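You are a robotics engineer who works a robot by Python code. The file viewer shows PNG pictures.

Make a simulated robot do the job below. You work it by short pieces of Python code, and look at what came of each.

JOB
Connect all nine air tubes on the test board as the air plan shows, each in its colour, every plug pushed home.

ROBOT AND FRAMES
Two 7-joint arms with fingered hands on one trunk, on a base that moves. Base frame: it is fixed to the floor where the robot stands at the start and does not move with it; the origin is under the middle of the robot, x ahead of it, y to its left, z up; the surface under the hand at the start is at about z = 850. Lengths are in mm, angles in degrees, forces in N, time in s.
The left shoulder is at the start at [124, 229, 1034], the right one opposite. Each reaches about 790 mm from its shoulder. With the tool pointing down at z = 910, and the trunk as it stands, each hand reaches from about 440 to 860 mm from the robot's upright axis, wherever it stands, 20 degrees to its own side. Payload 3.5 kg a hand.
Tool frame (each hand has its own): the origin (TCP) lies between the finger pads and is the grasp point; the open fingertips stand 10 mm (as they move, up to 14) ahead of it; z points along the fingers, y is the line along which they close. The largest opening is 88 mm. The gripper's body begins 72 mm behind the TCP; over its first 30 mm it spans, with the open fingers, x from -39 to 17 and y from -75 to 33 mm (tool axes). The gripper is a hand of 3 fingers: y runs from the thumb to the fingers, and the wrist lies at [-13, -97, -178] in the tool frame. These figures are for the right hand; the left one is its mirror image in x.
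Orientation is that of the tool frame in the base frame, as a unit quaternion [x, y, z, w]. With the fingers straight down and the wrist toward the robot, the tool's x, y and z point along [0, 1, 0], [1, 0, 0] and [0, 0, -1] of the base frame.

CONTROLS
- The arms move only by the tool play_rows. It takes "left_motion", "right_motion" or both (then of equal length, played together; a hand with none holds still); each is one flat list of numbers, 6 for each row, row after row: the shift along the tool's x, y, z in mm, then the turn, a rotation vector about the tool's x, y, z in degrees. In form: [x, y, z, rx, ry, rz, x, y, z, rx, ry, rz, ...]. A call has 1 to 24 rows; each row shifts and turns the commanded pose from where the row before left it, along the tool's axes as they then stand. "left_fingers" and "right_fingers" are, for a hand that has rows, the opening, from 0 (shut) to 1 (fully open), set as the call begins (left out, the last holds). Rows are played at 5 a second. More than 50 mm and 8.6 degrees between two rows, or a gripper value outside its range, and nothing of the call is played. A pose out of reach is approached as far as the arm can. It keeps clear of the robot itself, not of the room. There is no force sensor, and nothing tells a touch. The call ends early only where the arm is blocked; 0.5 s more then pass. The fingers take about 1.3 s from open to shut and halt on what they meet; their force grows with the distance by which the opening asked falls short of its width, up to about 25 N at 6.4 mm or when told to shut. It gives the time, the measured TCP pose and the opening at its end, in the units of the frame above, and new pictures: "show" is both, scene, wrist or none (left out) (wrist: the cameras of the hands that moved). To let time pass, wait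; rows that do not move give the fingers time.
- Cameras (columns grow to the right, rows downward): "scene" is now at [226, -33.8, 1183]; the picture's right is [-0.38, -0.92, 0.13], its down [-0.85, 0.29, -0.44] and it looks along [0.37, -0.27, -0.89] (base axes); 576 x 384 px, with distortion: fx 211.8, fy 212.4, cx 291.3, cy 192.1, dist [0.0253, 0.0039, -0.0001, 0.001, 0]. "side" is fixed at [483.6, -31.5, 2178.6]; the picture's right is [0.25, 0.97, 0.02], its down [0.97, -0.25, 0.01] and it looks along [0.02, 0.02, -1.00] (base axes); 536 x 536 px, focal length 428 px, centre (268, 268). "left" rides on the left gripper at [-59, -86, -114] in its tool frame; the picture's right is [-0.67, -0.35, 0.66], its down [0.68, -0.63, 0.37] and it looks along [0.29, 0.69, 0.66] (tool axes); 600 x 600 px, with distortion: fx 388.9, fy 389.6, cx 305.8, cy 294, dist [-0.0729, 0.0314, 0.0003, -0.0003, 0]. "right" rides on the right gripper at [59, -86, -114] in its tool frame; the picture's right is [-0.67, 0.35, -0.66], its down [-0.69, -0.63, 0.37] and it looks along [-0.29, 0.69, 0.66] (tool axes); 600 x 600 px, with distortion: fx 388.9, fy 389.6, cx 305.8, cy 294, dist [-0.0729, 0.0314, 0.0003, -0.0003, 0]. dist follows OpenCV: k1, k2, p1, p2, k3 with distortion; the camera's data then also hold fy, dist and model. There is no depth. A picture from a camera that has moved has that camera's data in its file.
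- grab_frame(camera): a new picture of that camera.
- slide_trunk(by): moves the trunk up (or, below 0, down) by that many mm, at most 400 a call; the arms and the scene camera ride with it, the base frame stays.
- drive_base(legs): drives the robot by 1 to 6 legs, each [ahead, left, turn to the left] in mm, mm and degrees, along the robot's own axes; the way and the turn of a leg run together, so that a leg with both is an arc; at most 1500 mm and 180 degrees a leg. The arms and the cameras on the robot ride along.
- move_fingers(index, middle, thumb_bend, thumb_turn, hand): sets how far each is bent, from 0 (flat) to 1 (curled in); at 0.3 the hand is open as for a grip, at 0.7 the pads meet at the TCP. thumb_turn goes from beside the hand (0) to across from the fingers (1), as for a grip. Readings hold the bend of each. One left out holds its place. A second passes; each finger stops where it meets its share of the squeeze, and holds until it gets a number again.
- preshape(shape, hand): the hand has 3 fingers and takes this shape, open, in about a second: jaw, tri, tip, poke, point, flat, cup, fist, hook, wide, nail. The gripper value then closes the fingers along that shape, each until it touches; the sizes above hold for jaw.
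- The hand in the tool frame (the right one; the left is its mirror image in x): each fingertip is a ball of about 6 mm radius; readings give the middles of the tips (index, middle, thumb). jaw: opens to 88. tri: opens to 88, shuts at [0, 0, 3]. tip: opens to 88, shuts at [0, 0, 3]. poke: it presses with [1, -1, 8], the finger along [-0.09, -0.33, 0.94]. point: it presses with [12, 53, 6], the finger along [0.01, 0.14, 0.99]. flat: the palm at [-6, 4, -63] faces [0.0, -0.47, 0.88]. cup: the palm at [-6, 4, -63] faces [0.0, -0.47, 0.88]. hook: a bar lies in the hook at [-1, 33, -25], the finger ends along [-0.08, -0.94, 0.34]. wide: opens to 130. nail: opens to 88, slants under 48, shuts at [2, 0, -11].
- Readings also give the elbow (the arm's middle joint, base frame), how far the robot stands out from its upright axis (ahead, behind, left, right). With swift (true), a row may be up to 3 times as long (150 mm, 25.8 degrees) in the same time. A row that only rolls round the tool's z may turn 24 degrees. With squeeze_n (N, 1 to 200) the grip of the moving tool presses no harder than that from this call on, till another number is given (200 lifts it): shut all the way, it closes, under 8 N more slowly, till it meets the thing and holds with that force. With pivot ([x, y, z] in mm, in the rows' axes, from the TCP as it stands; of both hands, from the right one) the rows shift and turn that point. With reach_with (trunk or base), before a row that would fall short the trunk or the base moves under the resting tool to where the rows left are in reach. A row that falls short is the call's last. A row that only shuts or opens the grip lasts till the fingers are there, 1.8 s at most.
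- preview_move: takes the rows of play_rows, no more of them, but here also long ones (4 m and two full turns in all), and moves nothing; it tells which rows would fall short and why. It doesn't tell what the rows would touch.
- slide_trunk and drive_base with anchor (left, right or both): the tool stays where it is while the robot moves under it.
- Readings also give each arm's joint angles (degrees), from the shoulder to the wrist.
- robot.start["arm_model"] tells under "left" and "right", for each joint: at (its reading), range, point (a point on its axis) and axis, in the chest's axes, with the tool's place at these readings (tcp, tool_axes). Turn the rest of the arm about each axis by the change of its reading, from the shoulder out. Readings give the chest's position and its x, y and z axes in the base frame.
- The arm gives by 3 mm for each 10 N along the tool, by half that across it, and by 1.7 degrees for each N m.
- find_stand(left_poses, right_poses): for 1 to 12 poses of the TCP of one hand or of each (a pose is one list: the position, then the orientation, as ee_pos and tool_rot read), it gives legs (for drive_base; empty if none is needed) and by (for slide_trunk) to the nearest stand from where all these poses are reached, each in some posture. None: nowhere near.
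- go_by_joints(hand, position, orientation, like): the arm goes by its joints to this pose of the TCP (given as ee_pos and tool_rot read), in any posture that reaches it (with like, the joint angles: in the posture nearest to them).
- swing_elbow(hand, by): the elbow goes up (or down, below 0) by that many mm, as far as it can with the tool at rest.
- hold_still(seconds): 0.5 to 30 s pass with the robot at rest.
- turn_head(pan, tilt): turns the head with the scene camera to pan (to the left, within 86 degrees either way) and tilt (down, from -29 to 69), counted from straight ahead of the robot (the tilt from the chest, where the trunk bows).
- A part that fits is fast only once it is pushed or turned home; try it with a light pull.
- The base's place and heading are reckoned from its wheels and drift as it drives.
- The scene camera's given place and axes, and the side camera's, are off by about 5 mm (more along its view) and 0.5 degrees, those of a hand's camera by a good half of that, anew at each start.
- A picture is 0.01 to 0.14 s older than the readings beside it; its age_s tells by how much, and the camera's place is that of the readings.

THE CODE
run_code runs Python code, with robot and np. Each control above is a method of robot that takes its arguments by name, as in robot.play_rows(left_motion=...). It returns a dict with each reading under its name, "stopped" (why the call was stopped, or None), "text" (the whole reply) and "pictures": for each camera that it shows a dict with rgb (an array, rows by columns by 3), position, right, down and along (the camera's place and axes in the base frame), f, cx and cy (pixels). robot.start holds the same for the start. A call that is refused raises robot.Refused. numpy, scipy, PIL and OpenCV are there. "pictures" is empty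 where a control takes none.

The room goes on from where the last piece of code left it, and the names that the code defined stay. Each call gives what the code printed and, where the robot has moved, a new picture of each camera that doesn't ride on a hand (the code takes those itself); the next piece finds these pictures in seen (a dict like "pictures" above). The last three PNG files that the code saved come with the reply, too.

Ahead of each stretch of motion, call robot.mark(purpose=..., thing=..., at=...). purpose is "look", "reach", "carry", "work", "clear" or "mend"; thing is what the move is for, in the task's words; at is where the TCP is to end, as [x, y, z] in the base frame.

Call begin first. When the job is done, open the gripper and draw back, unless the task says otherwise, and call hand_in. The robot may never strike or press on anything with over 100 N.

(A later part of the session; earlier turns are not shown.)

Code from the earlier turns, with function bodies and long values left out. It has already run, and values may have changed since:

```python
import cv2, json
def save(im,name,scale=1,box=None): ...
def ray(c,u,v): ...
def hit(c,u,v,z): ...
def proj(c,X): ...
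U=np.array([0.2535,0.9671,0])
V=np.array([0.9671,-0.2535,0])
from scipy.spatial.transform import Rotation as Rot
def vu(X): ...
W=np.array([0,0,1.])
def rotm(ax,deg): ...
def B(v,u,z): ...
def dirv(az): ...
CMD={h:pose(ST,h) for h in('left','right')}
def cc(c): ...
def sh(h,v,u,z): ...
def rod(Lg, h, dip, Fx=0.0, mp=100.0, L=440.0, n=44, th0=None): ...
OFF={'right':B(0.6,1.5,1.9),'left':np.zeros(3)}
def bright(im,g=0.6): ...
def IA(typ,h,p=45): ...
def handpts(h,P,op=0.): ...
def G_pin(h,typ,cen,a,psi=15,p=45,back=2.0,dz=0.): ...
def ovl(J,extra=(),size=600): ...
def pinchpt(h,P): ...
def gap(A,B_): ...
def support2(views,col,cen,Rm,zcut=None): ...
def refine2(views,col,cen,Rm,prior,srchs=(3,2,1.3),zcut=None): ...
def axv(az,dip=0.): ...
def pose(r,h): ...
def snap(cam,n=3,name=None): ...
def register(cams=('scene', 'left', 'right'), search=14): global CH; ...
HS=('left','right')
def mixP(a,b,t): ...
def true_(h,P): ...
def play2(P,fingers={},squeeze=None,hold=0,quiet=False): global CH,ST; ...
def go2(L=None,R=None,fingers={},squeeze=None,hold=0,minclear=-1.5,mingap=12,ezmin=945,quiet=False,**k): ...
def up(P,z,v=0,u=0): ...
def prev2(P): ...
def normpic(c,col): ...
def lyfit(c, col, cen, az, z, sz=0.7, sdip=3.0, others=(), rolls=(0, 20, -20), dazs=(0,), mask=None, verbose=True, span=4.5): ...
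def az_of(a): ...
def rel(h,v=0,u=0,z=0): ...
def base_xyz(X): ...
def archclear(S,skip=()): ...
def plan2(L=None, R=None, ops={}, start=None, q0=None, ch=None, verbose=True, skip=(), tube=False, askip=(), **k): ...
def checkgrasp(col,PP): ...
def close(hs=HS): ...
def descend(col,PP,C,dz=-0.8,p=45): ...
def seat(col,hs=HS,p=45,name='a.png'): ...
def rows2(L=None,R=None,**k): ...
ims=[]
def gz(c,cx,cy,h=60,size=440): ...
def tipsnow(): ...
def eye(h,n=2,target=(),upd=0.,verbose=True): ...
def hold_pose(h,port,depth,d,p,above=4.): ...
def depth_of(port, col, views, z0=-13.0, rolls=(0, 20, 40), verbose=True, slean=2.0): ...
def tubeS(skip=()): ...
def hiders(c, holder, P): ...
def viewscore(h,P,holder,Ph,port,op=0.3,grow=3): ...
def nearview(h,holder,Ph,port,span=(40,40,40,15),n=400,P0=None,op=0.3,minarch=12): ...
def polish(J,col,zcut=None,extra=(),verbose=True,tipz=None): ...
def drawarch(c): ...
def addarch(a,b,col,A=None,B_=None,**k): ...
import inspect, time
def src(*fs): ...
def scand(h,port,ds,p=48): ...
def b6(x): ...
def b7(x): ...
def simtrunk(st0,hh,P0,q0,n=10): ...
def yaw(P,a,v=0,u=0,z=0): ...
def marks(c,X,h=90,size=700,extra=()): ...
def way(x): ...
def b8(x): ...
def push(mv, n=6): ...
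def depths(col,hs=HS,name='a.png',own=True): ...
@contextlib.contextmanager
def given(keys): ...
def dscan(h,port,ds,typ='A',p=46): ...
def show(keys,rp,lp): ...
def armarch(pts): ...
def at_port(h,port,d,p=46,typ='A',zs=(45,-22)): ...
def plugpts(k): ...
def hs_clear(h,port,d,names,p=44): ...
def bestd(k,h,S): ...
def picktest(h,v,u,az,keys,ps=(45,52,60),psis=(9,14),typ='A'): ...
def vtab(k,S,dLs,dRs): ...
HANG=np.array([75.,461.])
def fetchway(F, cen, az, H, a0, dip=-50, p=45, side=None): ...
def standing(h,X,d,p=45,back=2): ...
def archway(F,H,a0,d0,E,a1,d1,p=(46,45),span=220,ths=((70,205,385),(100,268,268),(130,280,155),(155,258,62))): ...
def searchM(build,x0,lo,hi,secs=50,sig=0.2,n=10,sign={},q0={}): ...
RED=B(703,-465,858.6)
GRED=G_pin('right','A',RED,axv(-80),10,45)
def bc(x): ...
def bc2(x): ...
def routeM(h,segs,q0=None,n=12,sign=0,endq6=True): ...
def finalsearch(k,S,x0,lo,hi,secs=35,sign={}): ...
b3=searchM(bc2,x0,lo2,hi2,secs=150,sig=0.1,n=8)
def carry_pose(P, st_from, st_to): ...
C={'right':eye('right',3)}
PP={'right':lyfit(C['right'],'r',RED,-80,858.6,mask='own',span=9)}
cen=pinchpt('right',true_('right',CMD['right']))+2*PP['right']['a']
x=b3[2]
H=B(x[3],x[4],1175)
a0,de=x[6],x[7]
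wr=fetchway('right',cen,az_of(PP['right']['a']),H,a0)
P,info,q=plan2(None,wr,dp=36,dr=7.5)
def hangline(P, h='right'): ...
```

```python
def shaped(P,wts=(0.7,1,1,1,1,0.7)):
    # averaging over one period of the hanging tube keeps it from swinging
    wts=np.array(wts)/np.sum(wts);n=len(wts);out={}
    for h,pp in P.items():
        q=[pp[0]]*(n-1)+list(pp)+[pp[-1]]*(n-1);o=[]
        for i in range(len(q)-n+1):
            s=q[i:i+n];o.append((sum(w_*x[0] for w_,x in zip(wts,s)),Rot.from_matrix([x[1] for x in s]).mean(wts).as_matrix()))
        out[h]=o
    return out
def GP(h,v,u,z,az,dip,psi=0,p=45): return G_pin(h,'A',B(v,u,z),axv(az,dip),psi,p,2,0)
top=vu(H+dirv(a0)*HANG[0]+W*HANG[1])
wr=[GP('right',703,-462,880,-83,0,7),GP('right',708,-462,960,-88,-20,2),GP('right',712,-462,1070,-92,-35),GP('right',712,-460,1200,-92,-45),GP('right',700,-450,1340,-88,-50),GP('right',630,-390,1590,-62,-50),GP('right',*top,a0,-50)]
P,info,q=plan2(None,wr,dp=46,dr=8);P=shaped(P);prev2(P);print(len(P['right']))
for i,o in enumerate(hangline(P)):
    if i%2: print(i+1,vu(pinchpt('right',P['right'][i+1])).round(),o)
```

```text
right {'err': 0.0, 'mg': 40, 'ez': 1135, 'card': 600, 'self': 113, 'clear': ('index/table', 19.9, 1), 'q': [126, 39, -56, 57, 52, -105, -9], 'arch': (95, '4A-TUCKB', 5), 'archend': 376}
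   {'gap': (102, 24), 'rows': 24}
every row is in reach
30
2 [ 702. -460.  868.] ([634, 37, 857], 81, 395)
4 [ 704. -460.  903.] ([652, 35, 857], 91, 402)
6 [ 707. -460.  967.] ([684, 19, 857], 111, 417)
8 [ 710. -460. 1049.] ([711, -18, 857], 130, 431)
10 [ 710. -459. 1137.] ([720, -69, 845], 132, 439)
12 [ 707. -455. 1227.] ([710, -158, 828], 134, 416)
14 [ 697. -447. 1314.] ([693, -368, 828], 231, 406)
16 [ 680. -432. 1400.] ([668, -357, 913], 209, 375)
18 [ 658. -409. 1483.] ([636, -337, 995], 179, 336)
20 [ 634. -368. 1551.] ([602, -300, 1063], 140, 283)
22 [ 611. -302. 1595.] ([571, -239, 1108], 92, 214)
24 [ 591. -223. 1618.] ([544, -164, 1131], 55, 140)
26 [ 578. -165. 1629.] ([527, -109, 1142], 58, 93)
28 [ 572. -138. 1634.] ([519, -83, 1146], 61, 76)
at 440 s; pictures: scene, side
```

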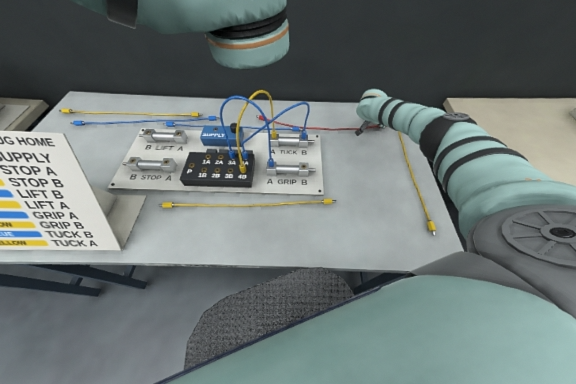

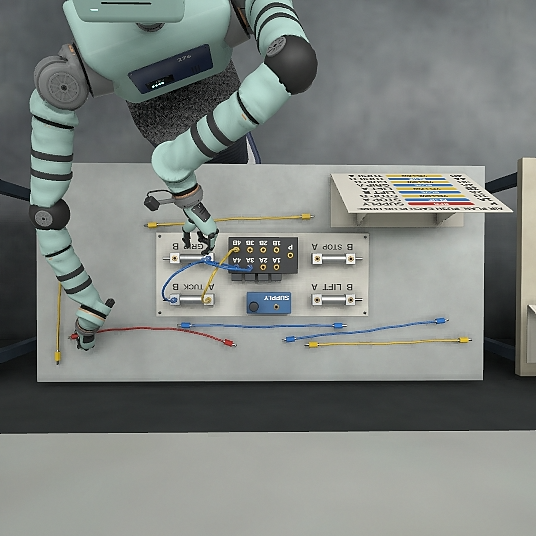

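```python
LIFTZ=[8,26,56,95,140,185,229,269,304,334,360,382,400,415,428,440,450,459,467,475,483,490]
def peel(h,wps,zs=LIFTZ):
    pp=[true_(h,CMD[h])]+wps;z=np.array([pinchpt(h,p_)[2] for p_ in pp]);z-=z[0];o=[pp[0]]
    for x in zs:
        j=min(max(np.searchsorted(z,x),1),len(z)-1);o.append(mixP(pp[j-1],pp[j],(x-z[j-1])/(z[j]-z[j-1])))
    return {h:o}
w1=[GP('right',703,-462,880,-83,0,7),GP('right',708,-462,960,-88,-18,2),GP('right',712,-462,1070,-92,-35),GP('right',712,-455,1200,-92,-45),GP('right',710,-430,1350,-92,-50)]
P=peel('right',w1);ok=prev2(P)
print(max(np.degrees(Rot.from_matrix(a[1].T@b[1]).magnitude()) for a,b in zip(P['right'][:-1],P['right'][1:])))
if ok:
    robot.mark(purpose="carry",thing="red tube, lifted by one plug",at=base_xyz(P['right'][-1][0]))
    play2(P)
    ims=[]
    for i in range(4):
        c=snap('scene',1);ims.append(bright(c['rgb'])[:200,250:500]);print(c.get('age_s'),)
    save(np.hstack(ims),'b.png')
    Is=seat('r',('right',));tipsnow()
```

```text
every row is in reach
9.39283077323824
Traceback (most recent call last):
  File "code316", line 12, in <module>
    play2(P)
    ~~~~~^^^
  File "code161", line 47, in play2
    r=robot.play_rows(**kw);ST=r;CH=chest_of(r);LOG.append(r['text']);fingers={}
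Refused: row 4 steps farther than a row can; nothing moved
at 440 s; pictures: scene, side
```

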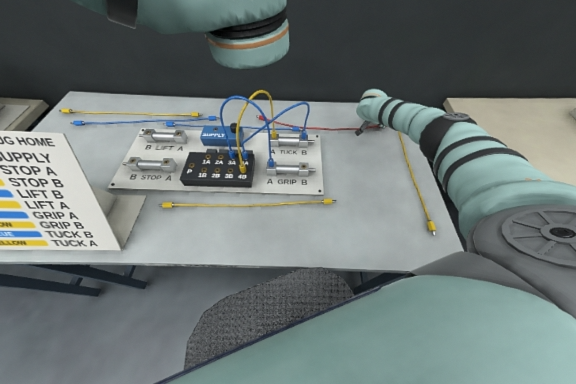

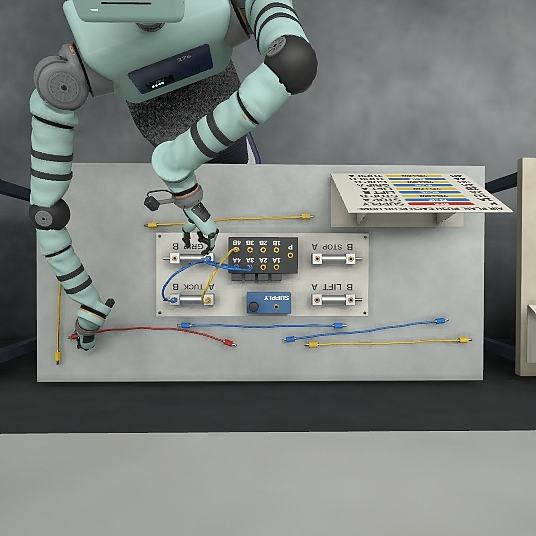

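```python
LIFTZ=[8,26,52,82,116,156,198,240,278,310,337,361,382,400,415,428,440,450,459,467,475,483,490]
P=peel('right',w1)
print(max(np.degrees(Rot.from_matrix(a[1].T@b[1]).magnitude()) for a,b in zip(P['right'][:-1],P['right'][1:])))
robot.mark(purpose="carry",thing="red tube, lifted by one plug",at=base_xyz(P['right'][-1][0]))
play2(P)
ims=[]
for i in range(4):
    c=snap('scene',1);ims.append(bright(c['rgb'])[:200,250:500]);print(c.get('age_s'),)
save(np.hstack(ims),'b.png')
Is=seat('r',('right',));tipsnow()
```

```text
9.39283077323824
Traceback (most recent call last):
  File "code317", line 5, in <module>
    play2(P)
    ~~~~~^^^
  File "code161", line 47, in play2
    r=robot.play_rows(**kw);ST=r;CH=chest_of(r);LOG.append(r['text']);fingers={}
Refused: row 4 steps farther than a row can; nothing moved
at 440 s; pictures: scene, side
```

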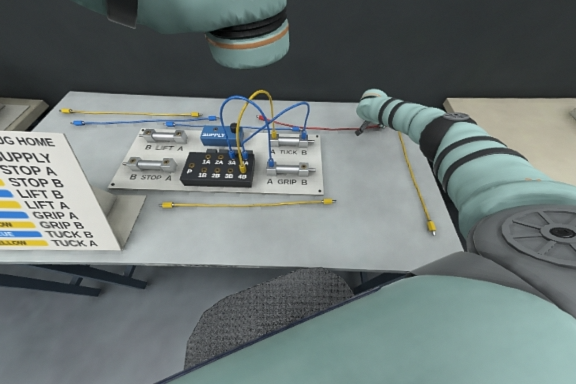

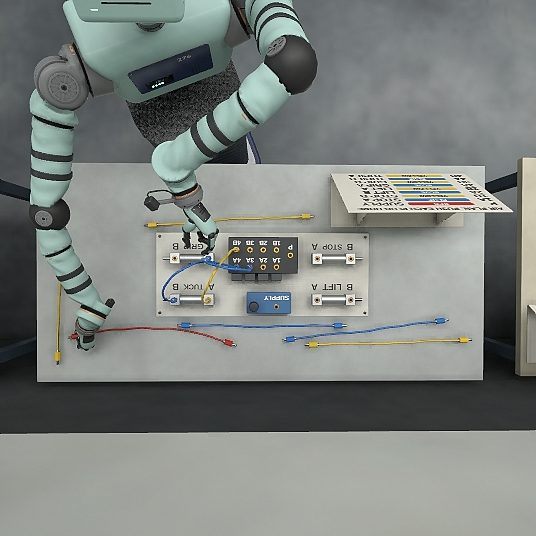

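```python
P=peel('right',w1,LIFTZ)
mx=max(np.degrees(Rot.from_matrix(a[1].T@b[1]).magnitude()) for a,b in zip(P['right'][:-1],P['right'][1:]));print(mx);assert mx<8.5
play2(P)
ims=[]
for i in range(4):
    c=snap('scene',1);ims.append(bright(c['rgb'])[:200,250:500])
save(np.hstack(ims),'b.png')
Is=seat('r',('right',));tipsnow()
```

```text
7.225254440952484
right vu [ 710.6 -426.  1346.4] meas-cmd(vu) [-1.1  1.7  6.8] rot [-0.1  0.3  0.1] w 13.0 q [  93   59  -73   56   40 -113   25] elbow [ 374.5 -402.2 1300.7] t 445.5 stopped: None
right pads off their flats (deg) [7. 9.] along [ 1.5 -0.3] pitch 51 sup 0.89
445.5 {'left': ([[0.3, 19.1, 2.8], [0.1, -20.0, 1.5]], 27.9), 'right': ([[-0.1, 10.9, 2.9], [0.1, -10.8, 2.9]], 13.0)}
at 448 s; pictures: scene, side, b.png, a.png
```

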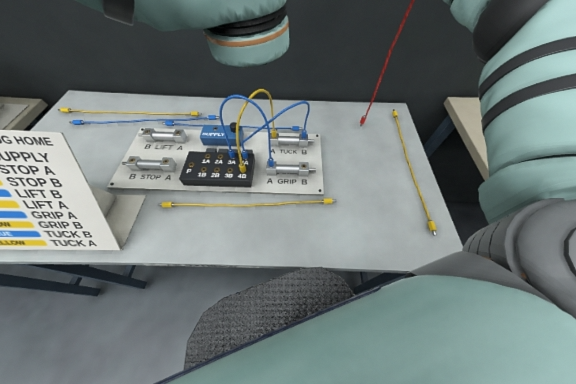

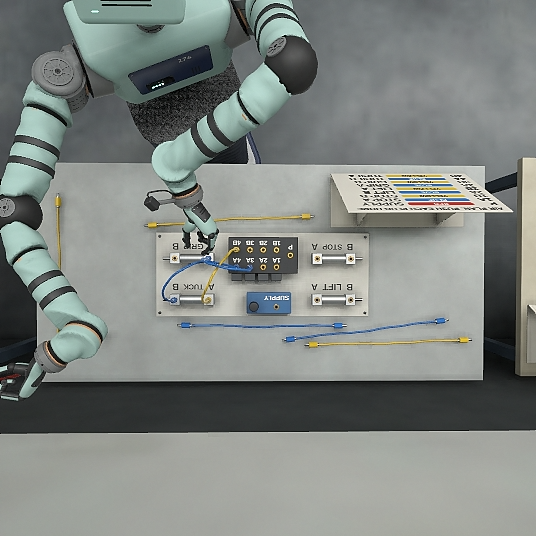

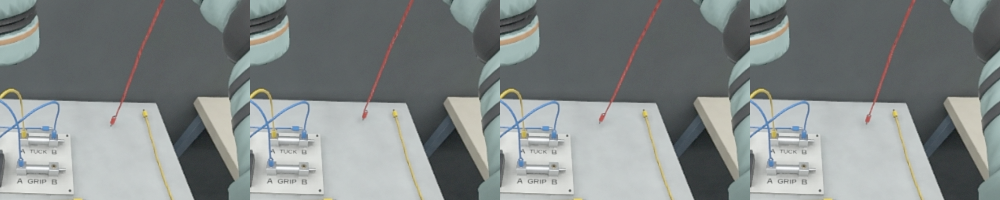

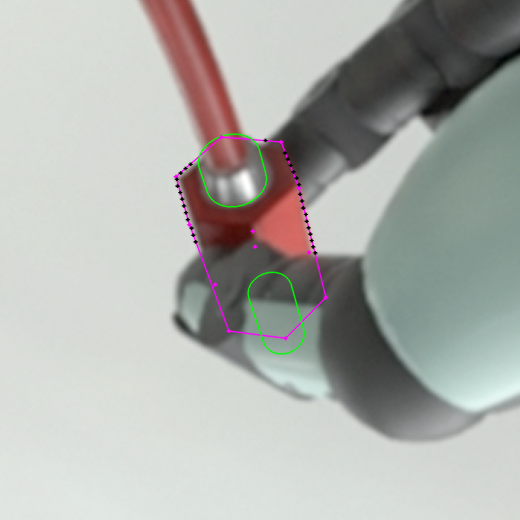

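```python
def redtip(rgb,box):
    x0,x1,y0,y1=box;im=rgb[y0:y1,x0:x1].astype(float);m=np.clip(im[...,0]-(im[...,1]+im[...,2])/2-25,0,None);ys,xs=np.nonzero(m>5)
    k=ys>ys.max()-9;w_=m[ys[k],xs[k]];return np.array([x0+xs[k]@w_/w_.sum(),y0+ys[k]@w_/w_.sum()])
tr=[];t0=time.time()
for i in range(8):
    r=robot.grab_frame(camera='scene');c=r['pictures']['scene'];tr.append((round(time.time()-t0,2),r.get('time_s'),c.get('age_s'),redtip(c['rgb'],(300,450,40,180)).round(1).tolist()))
for t in tr: print(t)
print(r.keys(),c.keys())
```

```text
(12.05, None, 0.021, [412.4, 174.8])
(14.52, None, 0.044, [412.4, 174.7])
(17.18, None, 0.048, [412.5, 174.8])
(19.54, None, 0.031, [412.5, 174.8])
(21.99, None, 0.035, [412.5, 174.8])
(24.42, None, 0.052, [412.5, 174.8])
(26.86, None, 0.026, [412.5, 174.8])
(29.37, None, 0.029, [412.5, 174.8])
dict_keys(['stopped', 'text', 'taken', 'pictures']) dict_keys(['position', 'right', 'down', 'along', 'f', 'cx', 'cy', 'fy', 'dist', 'model', 'age_s', 'rgb'])
at 456 s; pictures: none, as the robot has not moved
```

```python
def redtip(rgb,box):
    x0,x1,y0,y1=box;im=rgb[y0:y1,x0:x1].astype(float);m=np.clip(im[...,0]-np.maximum(im[...,1],im[...,2])-25,0,None)*(im[...,0]>1.45*im[...,1]);ys,xs=np.nonzero(m>5)
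    k=ys>ys.max()-9;w_=m[ys[k],xs[k]];return np.array([x0+xs[k]@w_/w_.sum(),y0+ys[k]@w_/w_.sum()])
for i in range(4):
    r=robot.grab_frame(camera='scene');c=r['pictures']['scene'];print(r['taken'],c.get('age_s'),redtip(c['rgb'],(300,450,40,180)).round(1).tolist())
print(r['text'])
```

```text
0.039 [361.4, 116.9]
 0.033 [360.6, 116.5]
 0.05 [360.0, 116.9]
 0.033 [361.0, 116.7]
taken
at 462 s; pictures: none, as the robot has not moved
```

```python
top=vu(H+dirv(a0)*64+W*465)
w2=[GP('right',640,-390,1590,-66,-50),GP('right',*top,a0,-50)]
P,info,q=plan2(None,w2,dp=44,dr=8);P=shaped(shaped(P),(1,1,1));print(len(P['right']));assert prev2(P)
robot.mark(purpose="carry",thing="red tube, hanging, to the left hand",at=base_xyz(w2[-1][0]))
play2(P,squeeze=15,fingers={'right':0})
cl=snap('left',1);cl2=snap('left',1);save(np.hstack([bright(cl['rgb']),bright(cl2['rgb'])]),'b.png')
Is=seat('r',('right',),p=52);tipsnow()
```

```text
right {'err': 0.0, 'mg': 42, 'ez': 1308, 'card': 598, 'self': 105, 'clear': ('camera/plugTUCKB', 363.3, 1), 'q': [128, 39, -58, 56, 53, -105, -9], 'arch': (251, '4A-TUCKB', 1), 'archend': 379}
   {'gap': (101, 13), 'rows': 13}
21
every row is in reach
right vu [ 560.5 -123.5 1638.6] meas-cmd(vu) [-2.5  2.6  7.1] rot [ 0.2 -0.  -0.1] w 13.4 q [ 129   40  -61   57   56 -106   -7] elbow [ 303.5 -278.8 1452.9] t 471.1 stopped: None
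right pads off their flats (deg) [4. 4.] along [-0.8 -1.9] pitch 63 sup 0.88
471.1 {'left': ([[0.3, 19.1, 2.8], [0.1, -20.0, 1.5]], 27.9), 'right': ([[0.3, 12.7, 2.8], [1.2, -11.1, 1.5]], 13.4)}
at 473 s; pictures: scene, side, b.png, a.png
```

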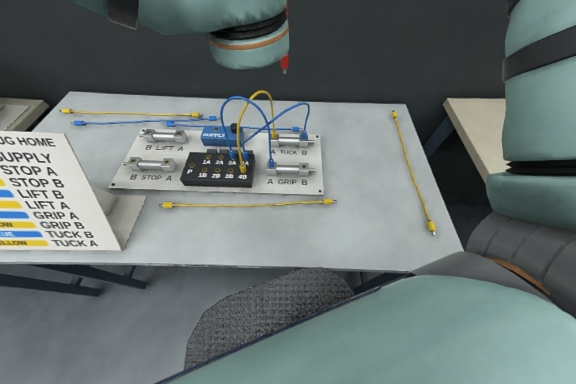

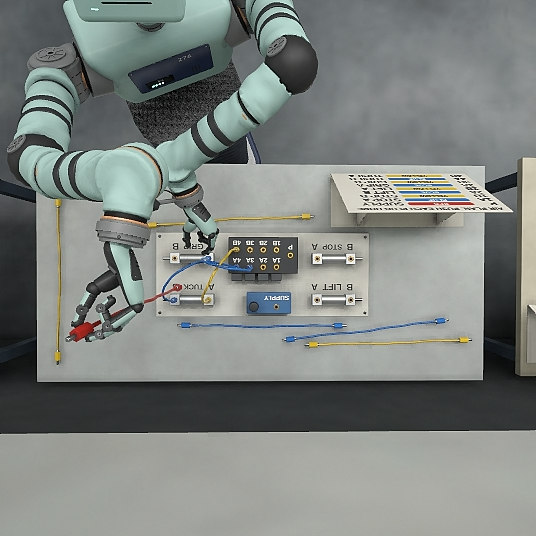

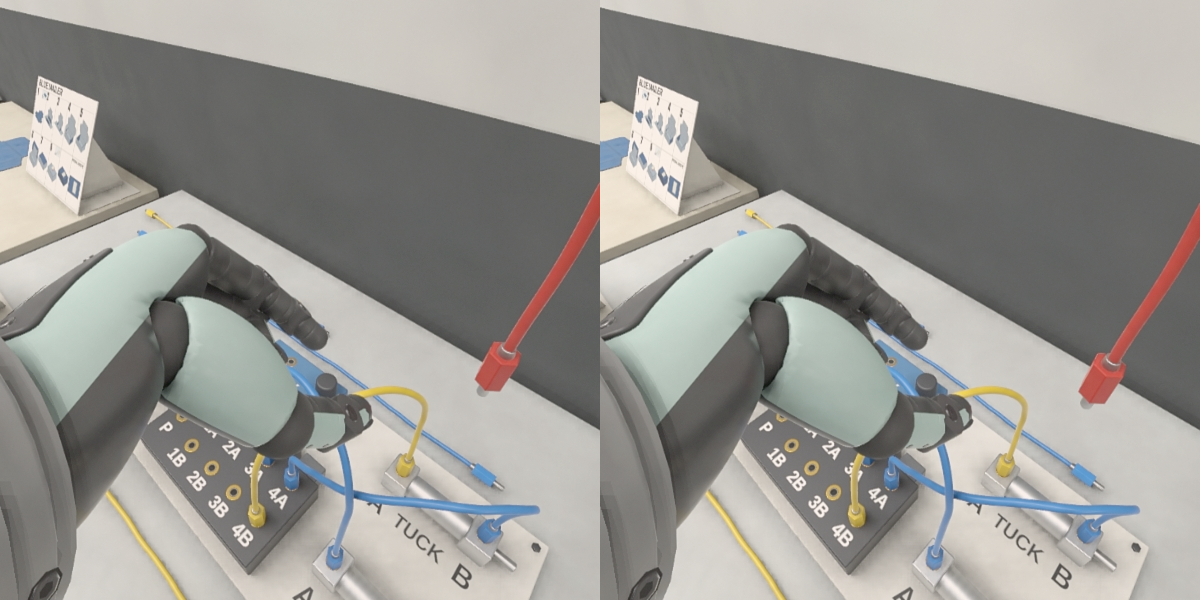

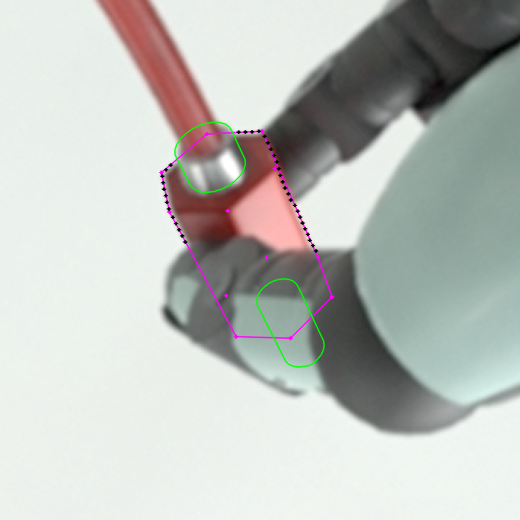

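```python
UPR=np.diag([1.,-1,-1])
def colmask(rgb,col):
    im=rgb.astype(float);r,g,b=im[...,0],im[...,1],im[...,2]
    return {'r':(r>1.5*g)&(r>1.4*b)&(r>70),'b':(b>1.5*r)&(b>1.12*g)&(b>70),'y':(r>1.7*b)&(g>1.5*b)&(r>90)}[col]
def blob(c,col,X,rad=90):
    # the thickest patch of that colour near where X should be
    k=cc(c);q=proj(k,X);m=colmask(c['rgb'],col).astype(np.uint8);dt=cv2.GaussianBlur(cv2.distanceTransform(m,cv2.DIST_L2,5),(0,0),2.0);yy,xx=np.mgrid[:m.shape[0],:m.shape[1]]
    dt=dt*(np.hypot(xx-q[0],yy-q[1])<rad);w_=np.clip(dt-0.8*dt.max(),0,None);return np.array([(xx*w_).sum(),(yy*w_).sum()])/w_.sum()
def hangfit(c,col,X,px=None,dds=(-10,0,10),rolls=(0,20,40),R0=None,sd=25.,mask='own',verbose=True):
    k=cc(c);px=blob(c,col,X) if px is None else px;o,r_=ray(k,*px);r_=r_/np.linalg.norm(r_);d0=(X-o)@r_;nv=[(normpic(c,col),mask)];e1=np.array(k['right']);e2=np.array(k['down']);res=[];Rb=UPR if R0 is None else R0
    g=np.arange(-3,3.1,1.5);cand=[]
    for roll in rolls:
        R_=Rb@rotm([0,0,1],roll)
        for dd in dds:
            Cs=[o+r_*(d0+dd)+e1*x+e2*y for x in g for y in g];s=[support2(nv,col,x,R_)[0] for x in Cs];cand.append((max(s),Cs[int(np.argmax(s))],R_))
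    cand.sort(key=lambda t:-t[0])
    for s,c0,R_ in cand[:2]:
        prior=lambda c2,R2:np.r_[((c2-o)@r_-d0)/sd*0.6,np.degrees((R2[:,2]-Rb[:,2])[:2])/5*0.6,np.degrees(Rot.from_matrix(R_.T@R2).as_rotvec()[2])/25*0.6]
        c1,R1,es,med=refine2(nv,col,c0,R_,prior,(4,2.5));su=sum(support2(nv,col,c1,R1));c1,R1,es,med=refine2([(c,mask)],col,c1,R1,prior,(1.5,1.2));res.append((su-0.3*med,c1,R1,es,med))
    su,c1,R1,es,med=max(res,key=lambda r:r[0]);a=R1[:,2];fl=az_of(R1[:,0])
    if verbose: print('hanging plug',vu(c1),'lean',np.degrees([a@V,a@U]).round(1),'corner az %.0f'%(fl%60),'sup %.2f med %.2f'%(su,med),'dist %.0f'%np.linalg.norm(c1-o))
    return dict(cw=c1,Rw=R1,pic=c,es=es[0],a=a,sup=su)
t0=time.time()
HP=[hangfit(c,'r',H,dds=(-20,-10,0,10,20)) for c in(cl,cl2)]
print(time.time()-t0)
save(np.hstack([ovl(x) for x in HP]),'a.png')
sc=seen['scene'];print(vu(pinchpt('left',cl['tool'])),vu(cl['tool'][0]-CMD['left'][0]))
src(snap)
```

```text
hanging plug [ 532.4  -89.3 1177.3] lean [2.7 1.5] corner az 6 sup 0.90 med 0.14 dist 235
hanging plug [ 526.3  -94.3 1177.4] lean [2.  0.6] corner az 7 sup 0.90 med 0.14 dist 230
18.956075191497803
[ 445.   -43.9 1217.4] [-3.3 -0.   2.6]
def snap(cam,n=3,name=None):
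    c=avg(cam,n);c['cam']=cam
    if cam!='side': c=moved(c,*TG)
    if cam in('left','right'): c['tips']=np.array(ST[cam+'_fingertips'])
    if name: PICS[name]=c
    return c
at 473 s; pictures: a.png
```

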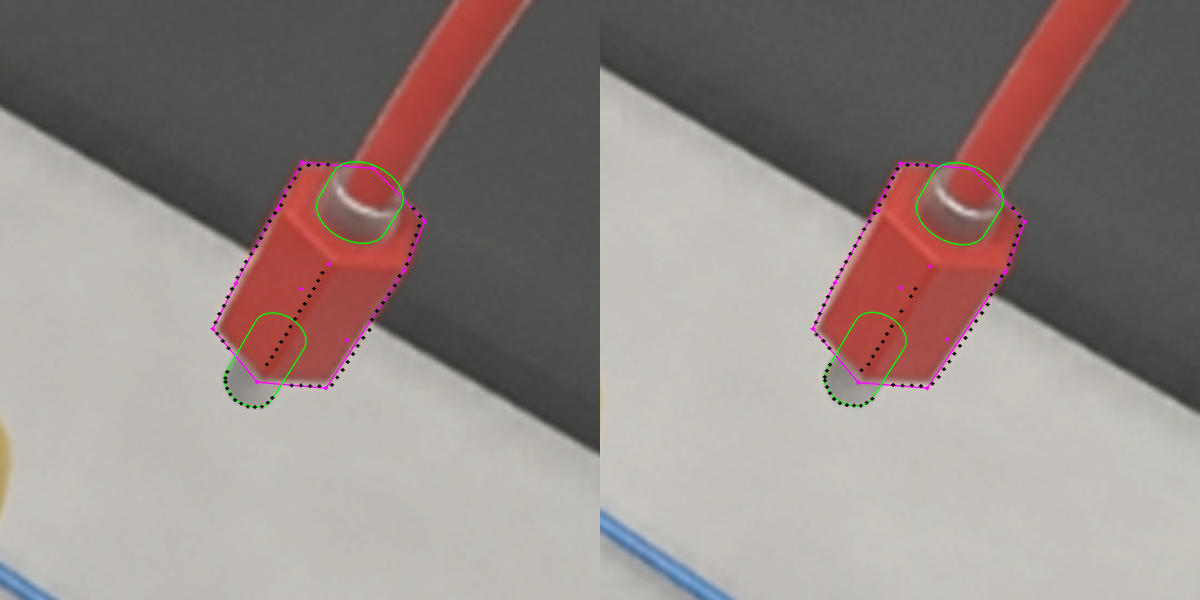

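```python
Hc=(HP[0]['cw']+HP[1]['cw'])/2;OFF['left']=cl['tool'][0]-CMD['left'][0];dG=-8;pG=52
gl=standing('left',Hc,dG,pG);pre=(gl[0]-dirv(dG)*28+W*10,gl[1])
P,info,q=plan2([pre],None,ops={'left':0.34},dp=30,dr=6);assert prev2(P) and info['left']['mg']>8
robot.mark(purpose="reach",thing="hanging plug of the red tube",at=base_xyz(gl[0]))
play2(P,fingers={'left':0.34})
cs=[snap('left',1) for i in range(2)]
HP=[hangfit(c,'r',Hc,dds=(-5,0,5),rolls=(0,),R0=HP[0]['Rw']) for c in cs]
save(np.hstack([ovl(x) for x in HP]),'a.png');print(vu(cs[0]['tool'][0]-CMD['left'][0]))
```

```text
left {'err': 0.0, 'mg': 27, 'ez': 1403, 'card': 331, 'self': 64, 'clear': ('index/plugGRIPA', 255.8, 5), 'q': [135, 4, -109, 74, -128, 91, -28], 'arch': (87, '4B-TUCKA', 5), 'archend': 87}
   {'gap': (83, 5), 'rows': 5}
every row is in reach
left vu [ 499.7  -88.9 1191.3] meas-cmd(vu) [-3.1 -1.5  3.2] rot [0. 0. 0.] w 30.6 q [ 126    6  -96   75 -147  105  -37] elbow [ 195.1   63.5 1372.1] t 480.1 stopped: None
hanging plug [ 534.7  -99.5 1176.8] lean [2.  1.7] corner az 7 sup 0.92 med 0.10 dist 181
hanging plug [ 534.7  -99.  1176.7] lean [2.  1.8] corner az 7 sup 0.92 med 0.09 dist 181
[-2.9 -0.2  3.2]
at 481 s; pictures: scene, side, a.png
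```

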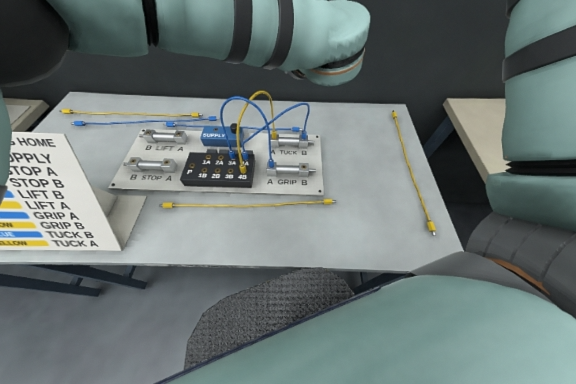

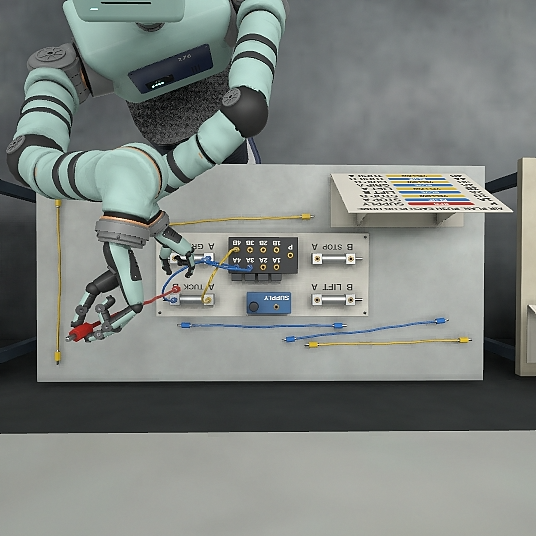

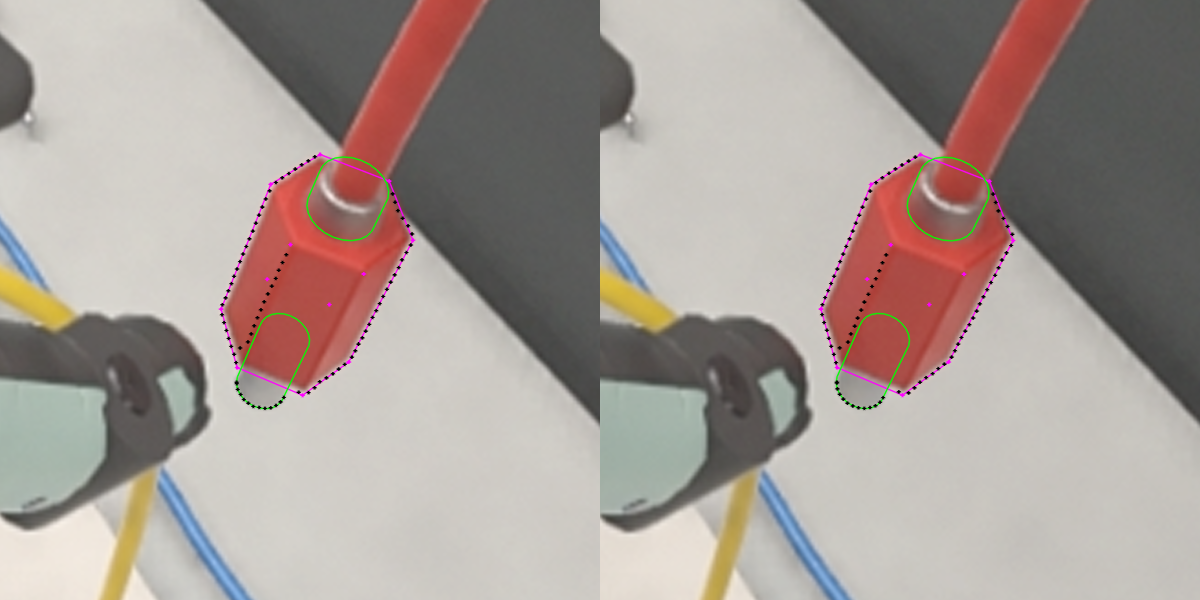

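```python
def quick(c,ref,col):
    # the plug's shift since the last full fit, taken as level
    z=ref['cw'][2];k0=cc(ref['pic']);return ref['cw']+hit(cc(c),*blob(c,col,ref['cw'],50),z)-hit(k0,*blob(ref['pic'],col,ref['cw'],50),z)
OFF['left']=cs[0]['tool'][0]-CMD['left'][0]
gl=standing('left',HP[1]['cw']+B(3,-4,0),-10,pG);P,info,q=plan2([gl],None,ops={'left':0.34},dp=20);ok=prev2(P)
if ok:
    c=snap('left',1);X=quick(c,HP[1],'r');print(vu(X));X=X+B(0.6,-0.8,0)
    gl=standing('left',X,-10,pG);a=true_('left',CMD['left']);mid=mixP(a,gl,0.45);mid=(gl[0]-dirv(-10)*16+W*4,mid[1])
    rows2([mid,mixP(mid,gl,0.7),gl],None)
    c=snap('left',1)
    HG=hangfit(c,'r',X,px=proj(cc(c),X),dds=(0,),rolls=(0,),R0=HP[0]['Rw'],sd=3.);d=(HG['cw']-pinchpt('left',c['tool']));print('plug-pinch (ahead,left,up)',np.round([d@dirv(-10),d@dirv(80),d[2]],1))
    save(ovl(HG),'a.png')
```

```text
left {'err': 0.0, 'mg': 21, 'ez': 1362, 'card': 355, 'self': 79, 'clear': ('index/plugTUCKA', 246.8, 4), 'q': [128, -2, -106, 60, -133, 90, -35], 'arch': (82, '4B-TUCKA', 4), 'archend': 82}
   {'gap': (80, 0), 'rows': 4}
every row is in reach
[ 536.5 -101.1 1176.7]
left vu [ 533.9 -101.  1179.4] meas-cmd(vu) [-4.  -0.   2.5] rot [-0.1  0.2  0. ] w 30.6 q [ 120    1  -93   62 -152  102  -44] elbow [ 207.    50.4 1339.5] t 487.9 stopped: None
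hanging plug [ 538.3 -103.4 1173.9] lean [0.5 1.5] corner az 9 sup 0.87 med 0.07 dist 161
plug-pinch (ahead,left,up) [ 1.2 -0.9 -2.7]
at 489 s; pictures: scene, side, a.png
```

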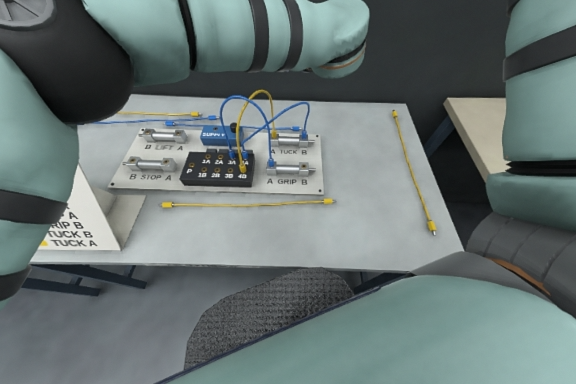

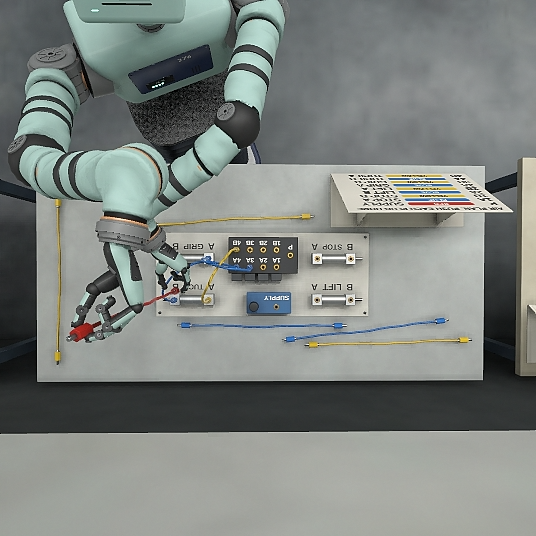

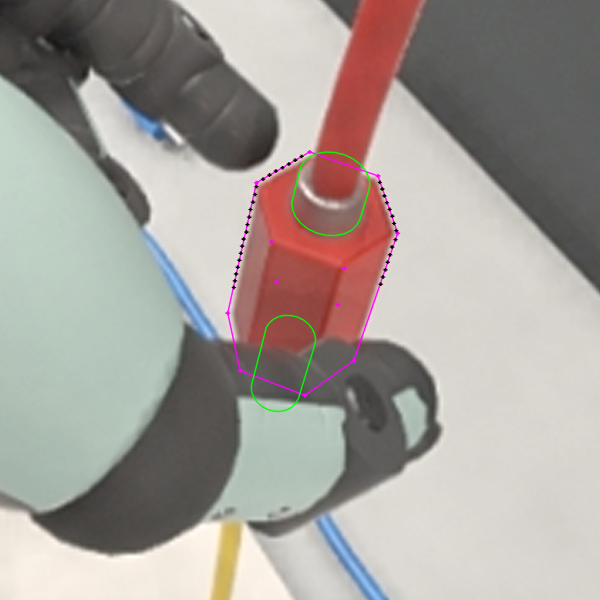

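```python
rows2([rel('left',0.8,-1.2,0)],None,fingers={'left':0},squeeze=25,quiet=True)
tipsnow()
Is={**seat('r',('left',),p=52,name='b.png'),**seat('r',('right',),p=70)}
for h in HS: J=Is[h];piv=np.array([0.4*(1 if h=='right' else -1),-0.4,2.8]);print(h,'centre-pinch in tool',(J['c']-piv).round(1),'along %.1f'%((J['c']-piv)@J['a']),'yaw %.1f'%np.degrees(np.arcsin(J['a'][1])))
```

```text
493.9 {'left': ([[0.0, 16.2, 2.8], [-0.1, -14.9, 2.8]], 21.0), 'right': ([[0.3, 12.7, 2.8], [1.2, -11.1, 1.5]], 14.2)}
left pads off their flats (deg) [20. 54.] along [-6.6 -2.4] pitch 55 sup 0.78
right pads off their flats (deg) [ 4. -2.] along [-1.2 -1.7] pitch 69 sup 0.85
left centre-pinch in tool [ 1.2 -1.2  6.2] along 4.7 yaw -8.0
right centre-pinch in tool [-0.8  0.1  0.4] along 0.9 yaw -1.9
at 499 s; pictures: scene, side, b.png, a.png
```

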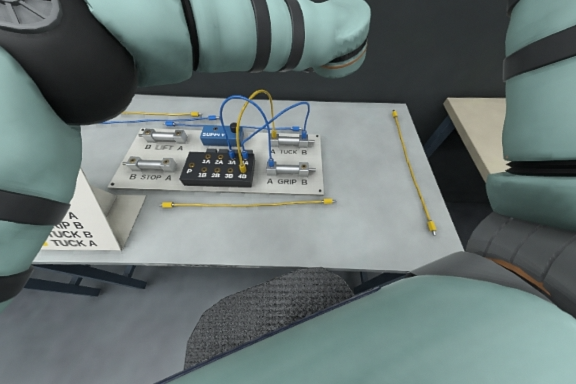

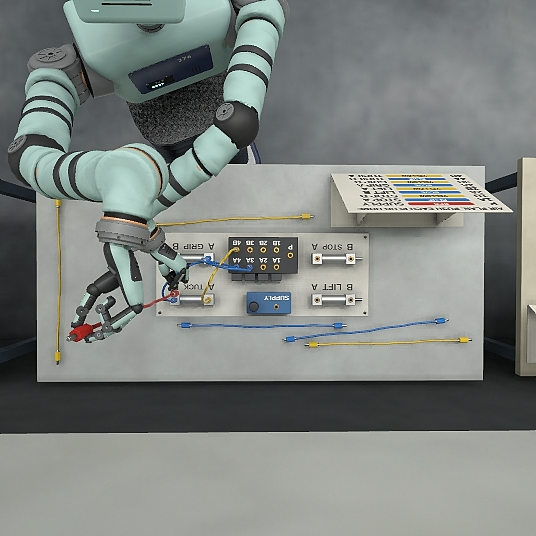

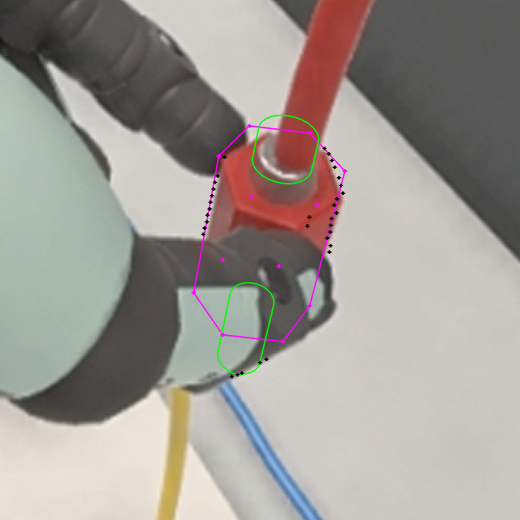

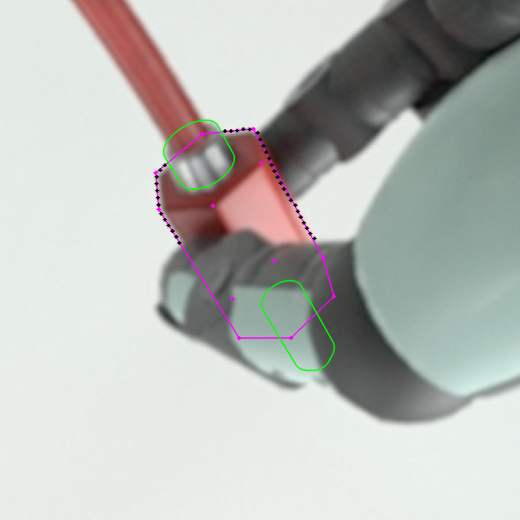

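```python
print(close(('left',)))
Is['left']=seat('r',('left',),p=52,name='b.png')['left']
for h in HS: J=Is[h];piv=np.array([0.4*(1 if h=='right' else -1),-0.4,2.8]);print(h,'centre-pinch in tool',(J['c']-piv).round(1),'along %.1f'%((J['c']-piv)@J['a']),'yaw %.1f'%np.degrees(np.arcsin(J['a'][1])))
```

```text
left tips [[-2.6, -5.0, 1.0], [5.4, 1.4, 0.8]] apart 10.2 w 0.0
False
left pads off their flats (deg) [ -16. -118.] along [-4.7  1.7] pitch 56 sup 0.18
left centre-pinch in tool [ 0.5 -0.2  2.9] along 2.0 yaw -1.0
right centre-pinch in tool [-0.8  0.1  0.4] along 0.9 yaw -1.9
at 505 s; pictures: scene, side, b.png
```

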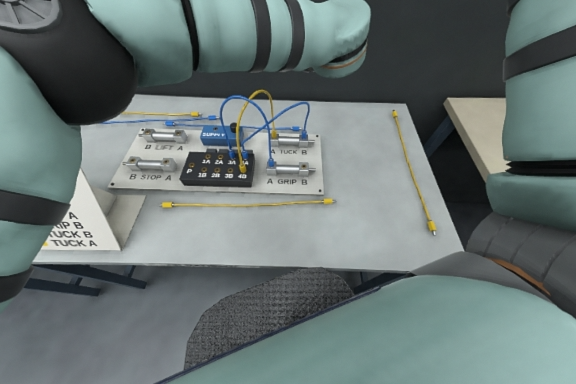

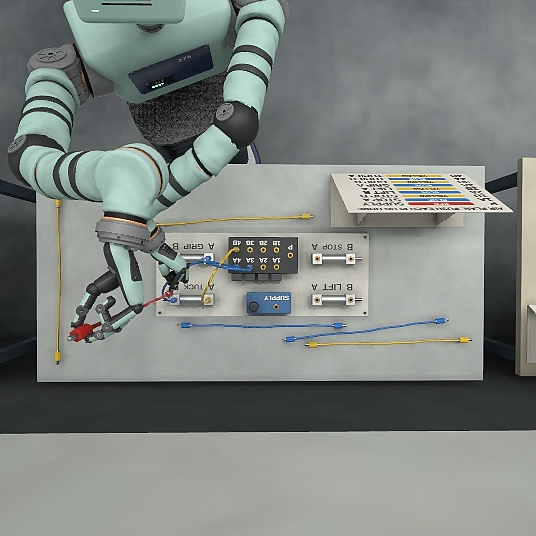

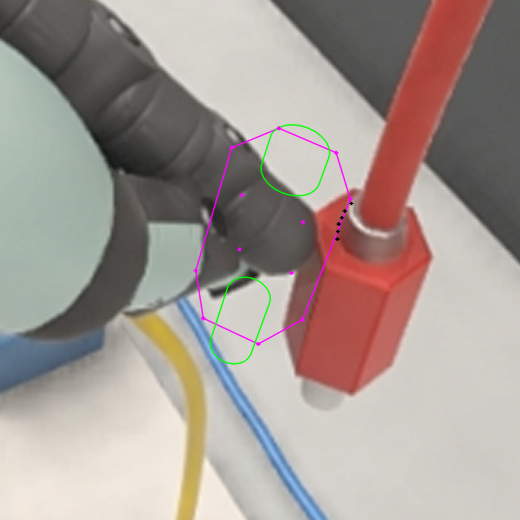

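```python
robot.mark(purpose="mend",thing="hanging plug of the red tube, missed by the left fingers",at=base_xyz(sh('left',-25,4,0)[0]))
c=snap('left',1);X=quick(c,HP[1],'r');print(vu(X),vu(pinchpt('left',c['tool'])))
PR=true_('right',CMD['right']);PL=true_('left',CMD['left']);dG=-10
Hn=pinchpt('left',PL)-dirv(dG)*10+dirv(dG+90)*12;Hn[2]=X[2];R_=rotm(W,-19);PRn=(Hn+R_@(PR[0]-X),R_@PR[1]);print(vu(PRn[0]-PR[0]))
PLn=(PL[0]-dirv(dG)*42+dirv(dG+90)*12+W*10,PL[1])
ts=[0.25,0.6,0.9,1,1,1,1,1,1,1,1,1];tr_=np.convolve(np.ones(6),np.ones(6)).cumsum()/36
P={'left':[PL]+[mixP(PL,PLn,t) for t in ts],'right':[PR]+[PR]+[mixP(PR,PRn,t) for t in tr_]}
assert prev2(P)
play2(P,fingers={'left':0.34})
cs=[snap('left',1) for i in range(2)]
HP=[hangfit(c,'r',Hn,dds=(-5,0,5),rolls=(0,),R0=rotm(W,-19)@HP[1]['Rw']) for c in cs]
save(np.hstack([ovl(x) for x in HP]),'a.png');print(vu(cs[0]['tool'][0]-CMD['left'][0]),vu(Hn))
```

```text
[ 543.4 -116.4 1176.7] [ 537.5 -103.9 1178.4]
[-16.7  21.3   0. ]
every row is in reach
left vu [ 497.1  -84.9 1190.4] meas-cmd(vu) [-2.3 -1.9  3.5] rot [-0.1  0.1  0.1] w 25.7 q [ 128    8  -99   78 -143  101  -34] elbow [ 189.5   67.  1388.4] t 509.7 stopped: None
right vu [ 543.6 -105.8 1640.1] meas-cmd(vu) [-2.7 -0.9  8.6] rot [-0.9 -0.3  0.2] w 14.5 q [ 138   16  -72   14   48 -100  -10] elbow [ 236.6 -163.4 1455.8] t 509.7 stopped: None
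hanging plug [ 543.9  -77.5 1173.7] lean [3.3 1.7] corner az 53 sup 0.90 med 0.16 dist 198
hanging plug [ 531.3  -98.6 1175.3] lean [ 1.7 -1. ] corner az 53 sup 0.92 med 0.08 dist 181
[-3.5 -1.   3.7] [ 530.3  -89.7 1176.7]
at 511 s; pictures: scene, side, a.png
```

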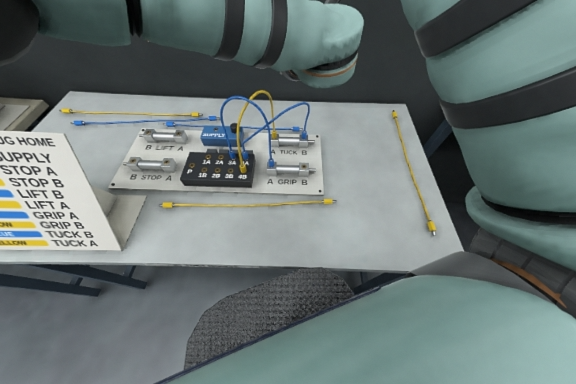

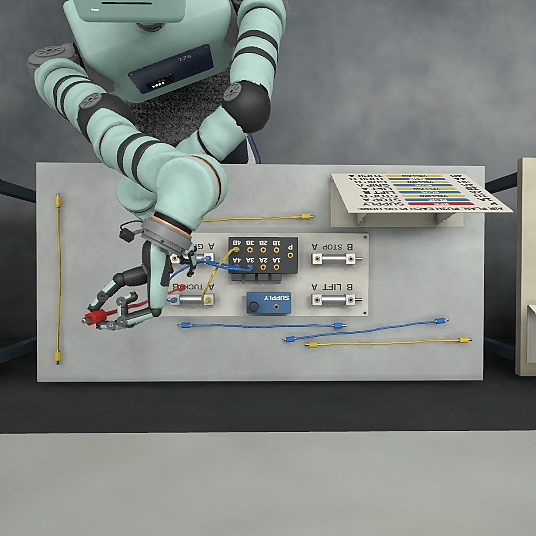

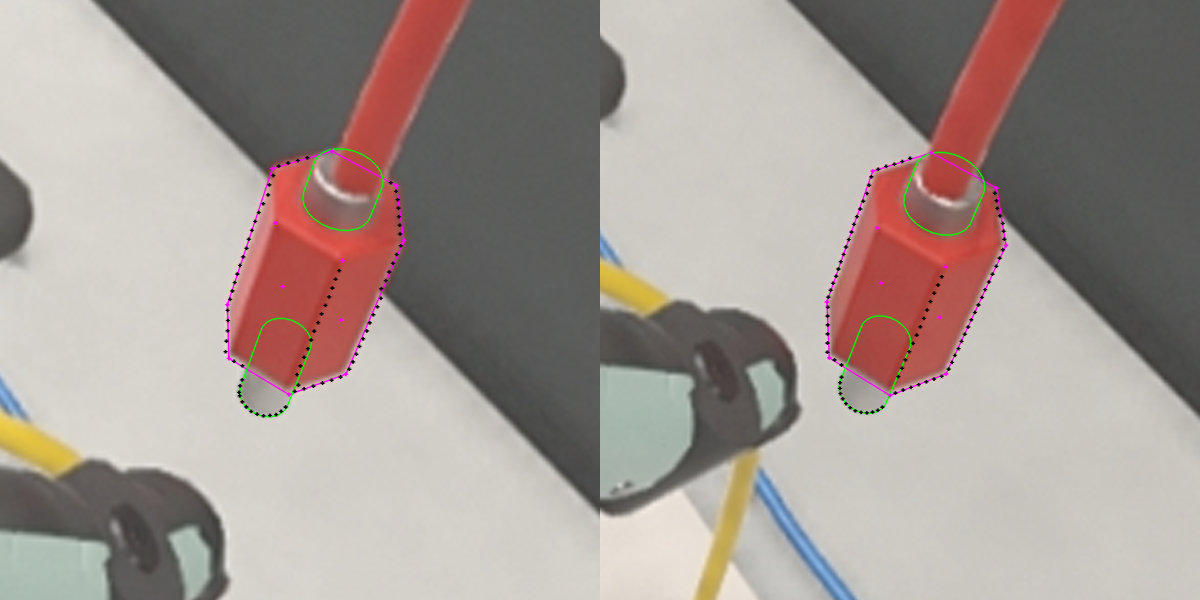

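```python
ST=robot.hold_still(seconds=5);tipsnow()
cs=[snap('left',1) for i in range(3)]
Xs=[quick(c,HP[1],'r') for c in cs];print([vu(x) for x in Xs])
```

```text
520.5 {'left': ([[-0.4, 21.2, 4.1], [0.8, -21.2, 2.8]], 25.7), 'right': ([[0.3, 12.7, 2.8], [1.1, -11.8, 2.0]], 14.5)}
[array([ 533.8,  -89.7, 1175.3]), array([ 533.8,  -89.7, 1175.3]), array([ 533.8,  -89.7, 1175.3])]
at 521 s; pictures: scene, side
```

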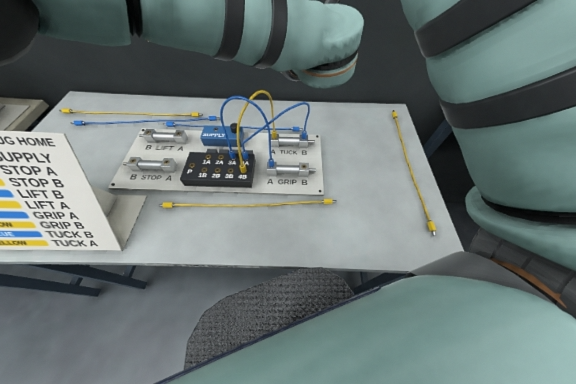

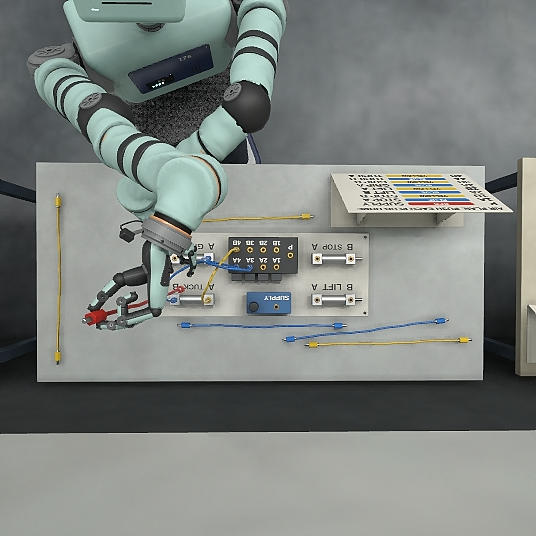

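```python
c=snap('left',3);HG=hangfit(c,'r',Xs[-1],dds=(-3,0,3),rolls=(0,),R0=HP[1]['Rw']);OFF['left']=c['tool'][0]-CMD['left'][0]
def grab(h,X,d,p,deep=1.2):
    gl=standing(h,X+dirv(d)*deep,d,p);a=true_(h,CMD[h]);mid=(gl[0]-dirv(d)*16+W*4,mixP(a,gl,0.6)[1])
    w=[mid,mixP(mid,gl,0.7),gl];rows2(*[w if h==k else None for k in HS])
    print('   tcp off aim',vu(pose(ST,h)[0]-gl[0]));return close((h,))
robot.mark(purpose="reach",thing="hanging plug of the red tube",at=base_xyz(HG['cw']))
print(grab('left',HG['cw'],-9,52))
Is['left']=seat('r',('left',),p=52,name='b.png')['left']
def inpinch():
    for h,J in Is.items(): piv=np.array([0.4*(1 if h=='right' else -1),-0.4,2.8]);print(h,'centre-pinch in tool',(J['c']-piv).round(1),'along %.1f'%((J['c']-piv)@J['a']),'yaw %.1f'%np.degrees(np.arcsin(J['a'][1])))
inpinch()
```

```text
hanging plug [ 534.2  -89.3 1174.8] lean [2.1 0.5] corner az 53 sup 0.92 med 0.07 dist 186
left vu [ 533.1  -89.  1177.5] meas-cmd(vu) [-3.4 -1.3  2.7] rot [-0.3  0.   0.1] w 25.7 q [ 121    2  -95   64 -150  102  -41] elbow [ 203.1   54.2 1344.9] t 521.9 stopped: None
   tcp off aim [-0.2 -0.1 -0.7]
left tips [[-0.8, 9.3, 2.7], [1.1, -11.4, 1.6]] apart 20.8 w 7.1
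True
left pads off their flats (deg) [-13.  26.] along [-8.7 -6.5] pitch 52 sup 0.78
left centre-pinch in tool [ 4.2 -1.6  6.8] along 7.6 yaw -3.8
right centre-pinch in tool [-0.8  0.1  0.4] along 0.9 yaw -1.9
at 524 s; pictures: scene, side, b.png
```

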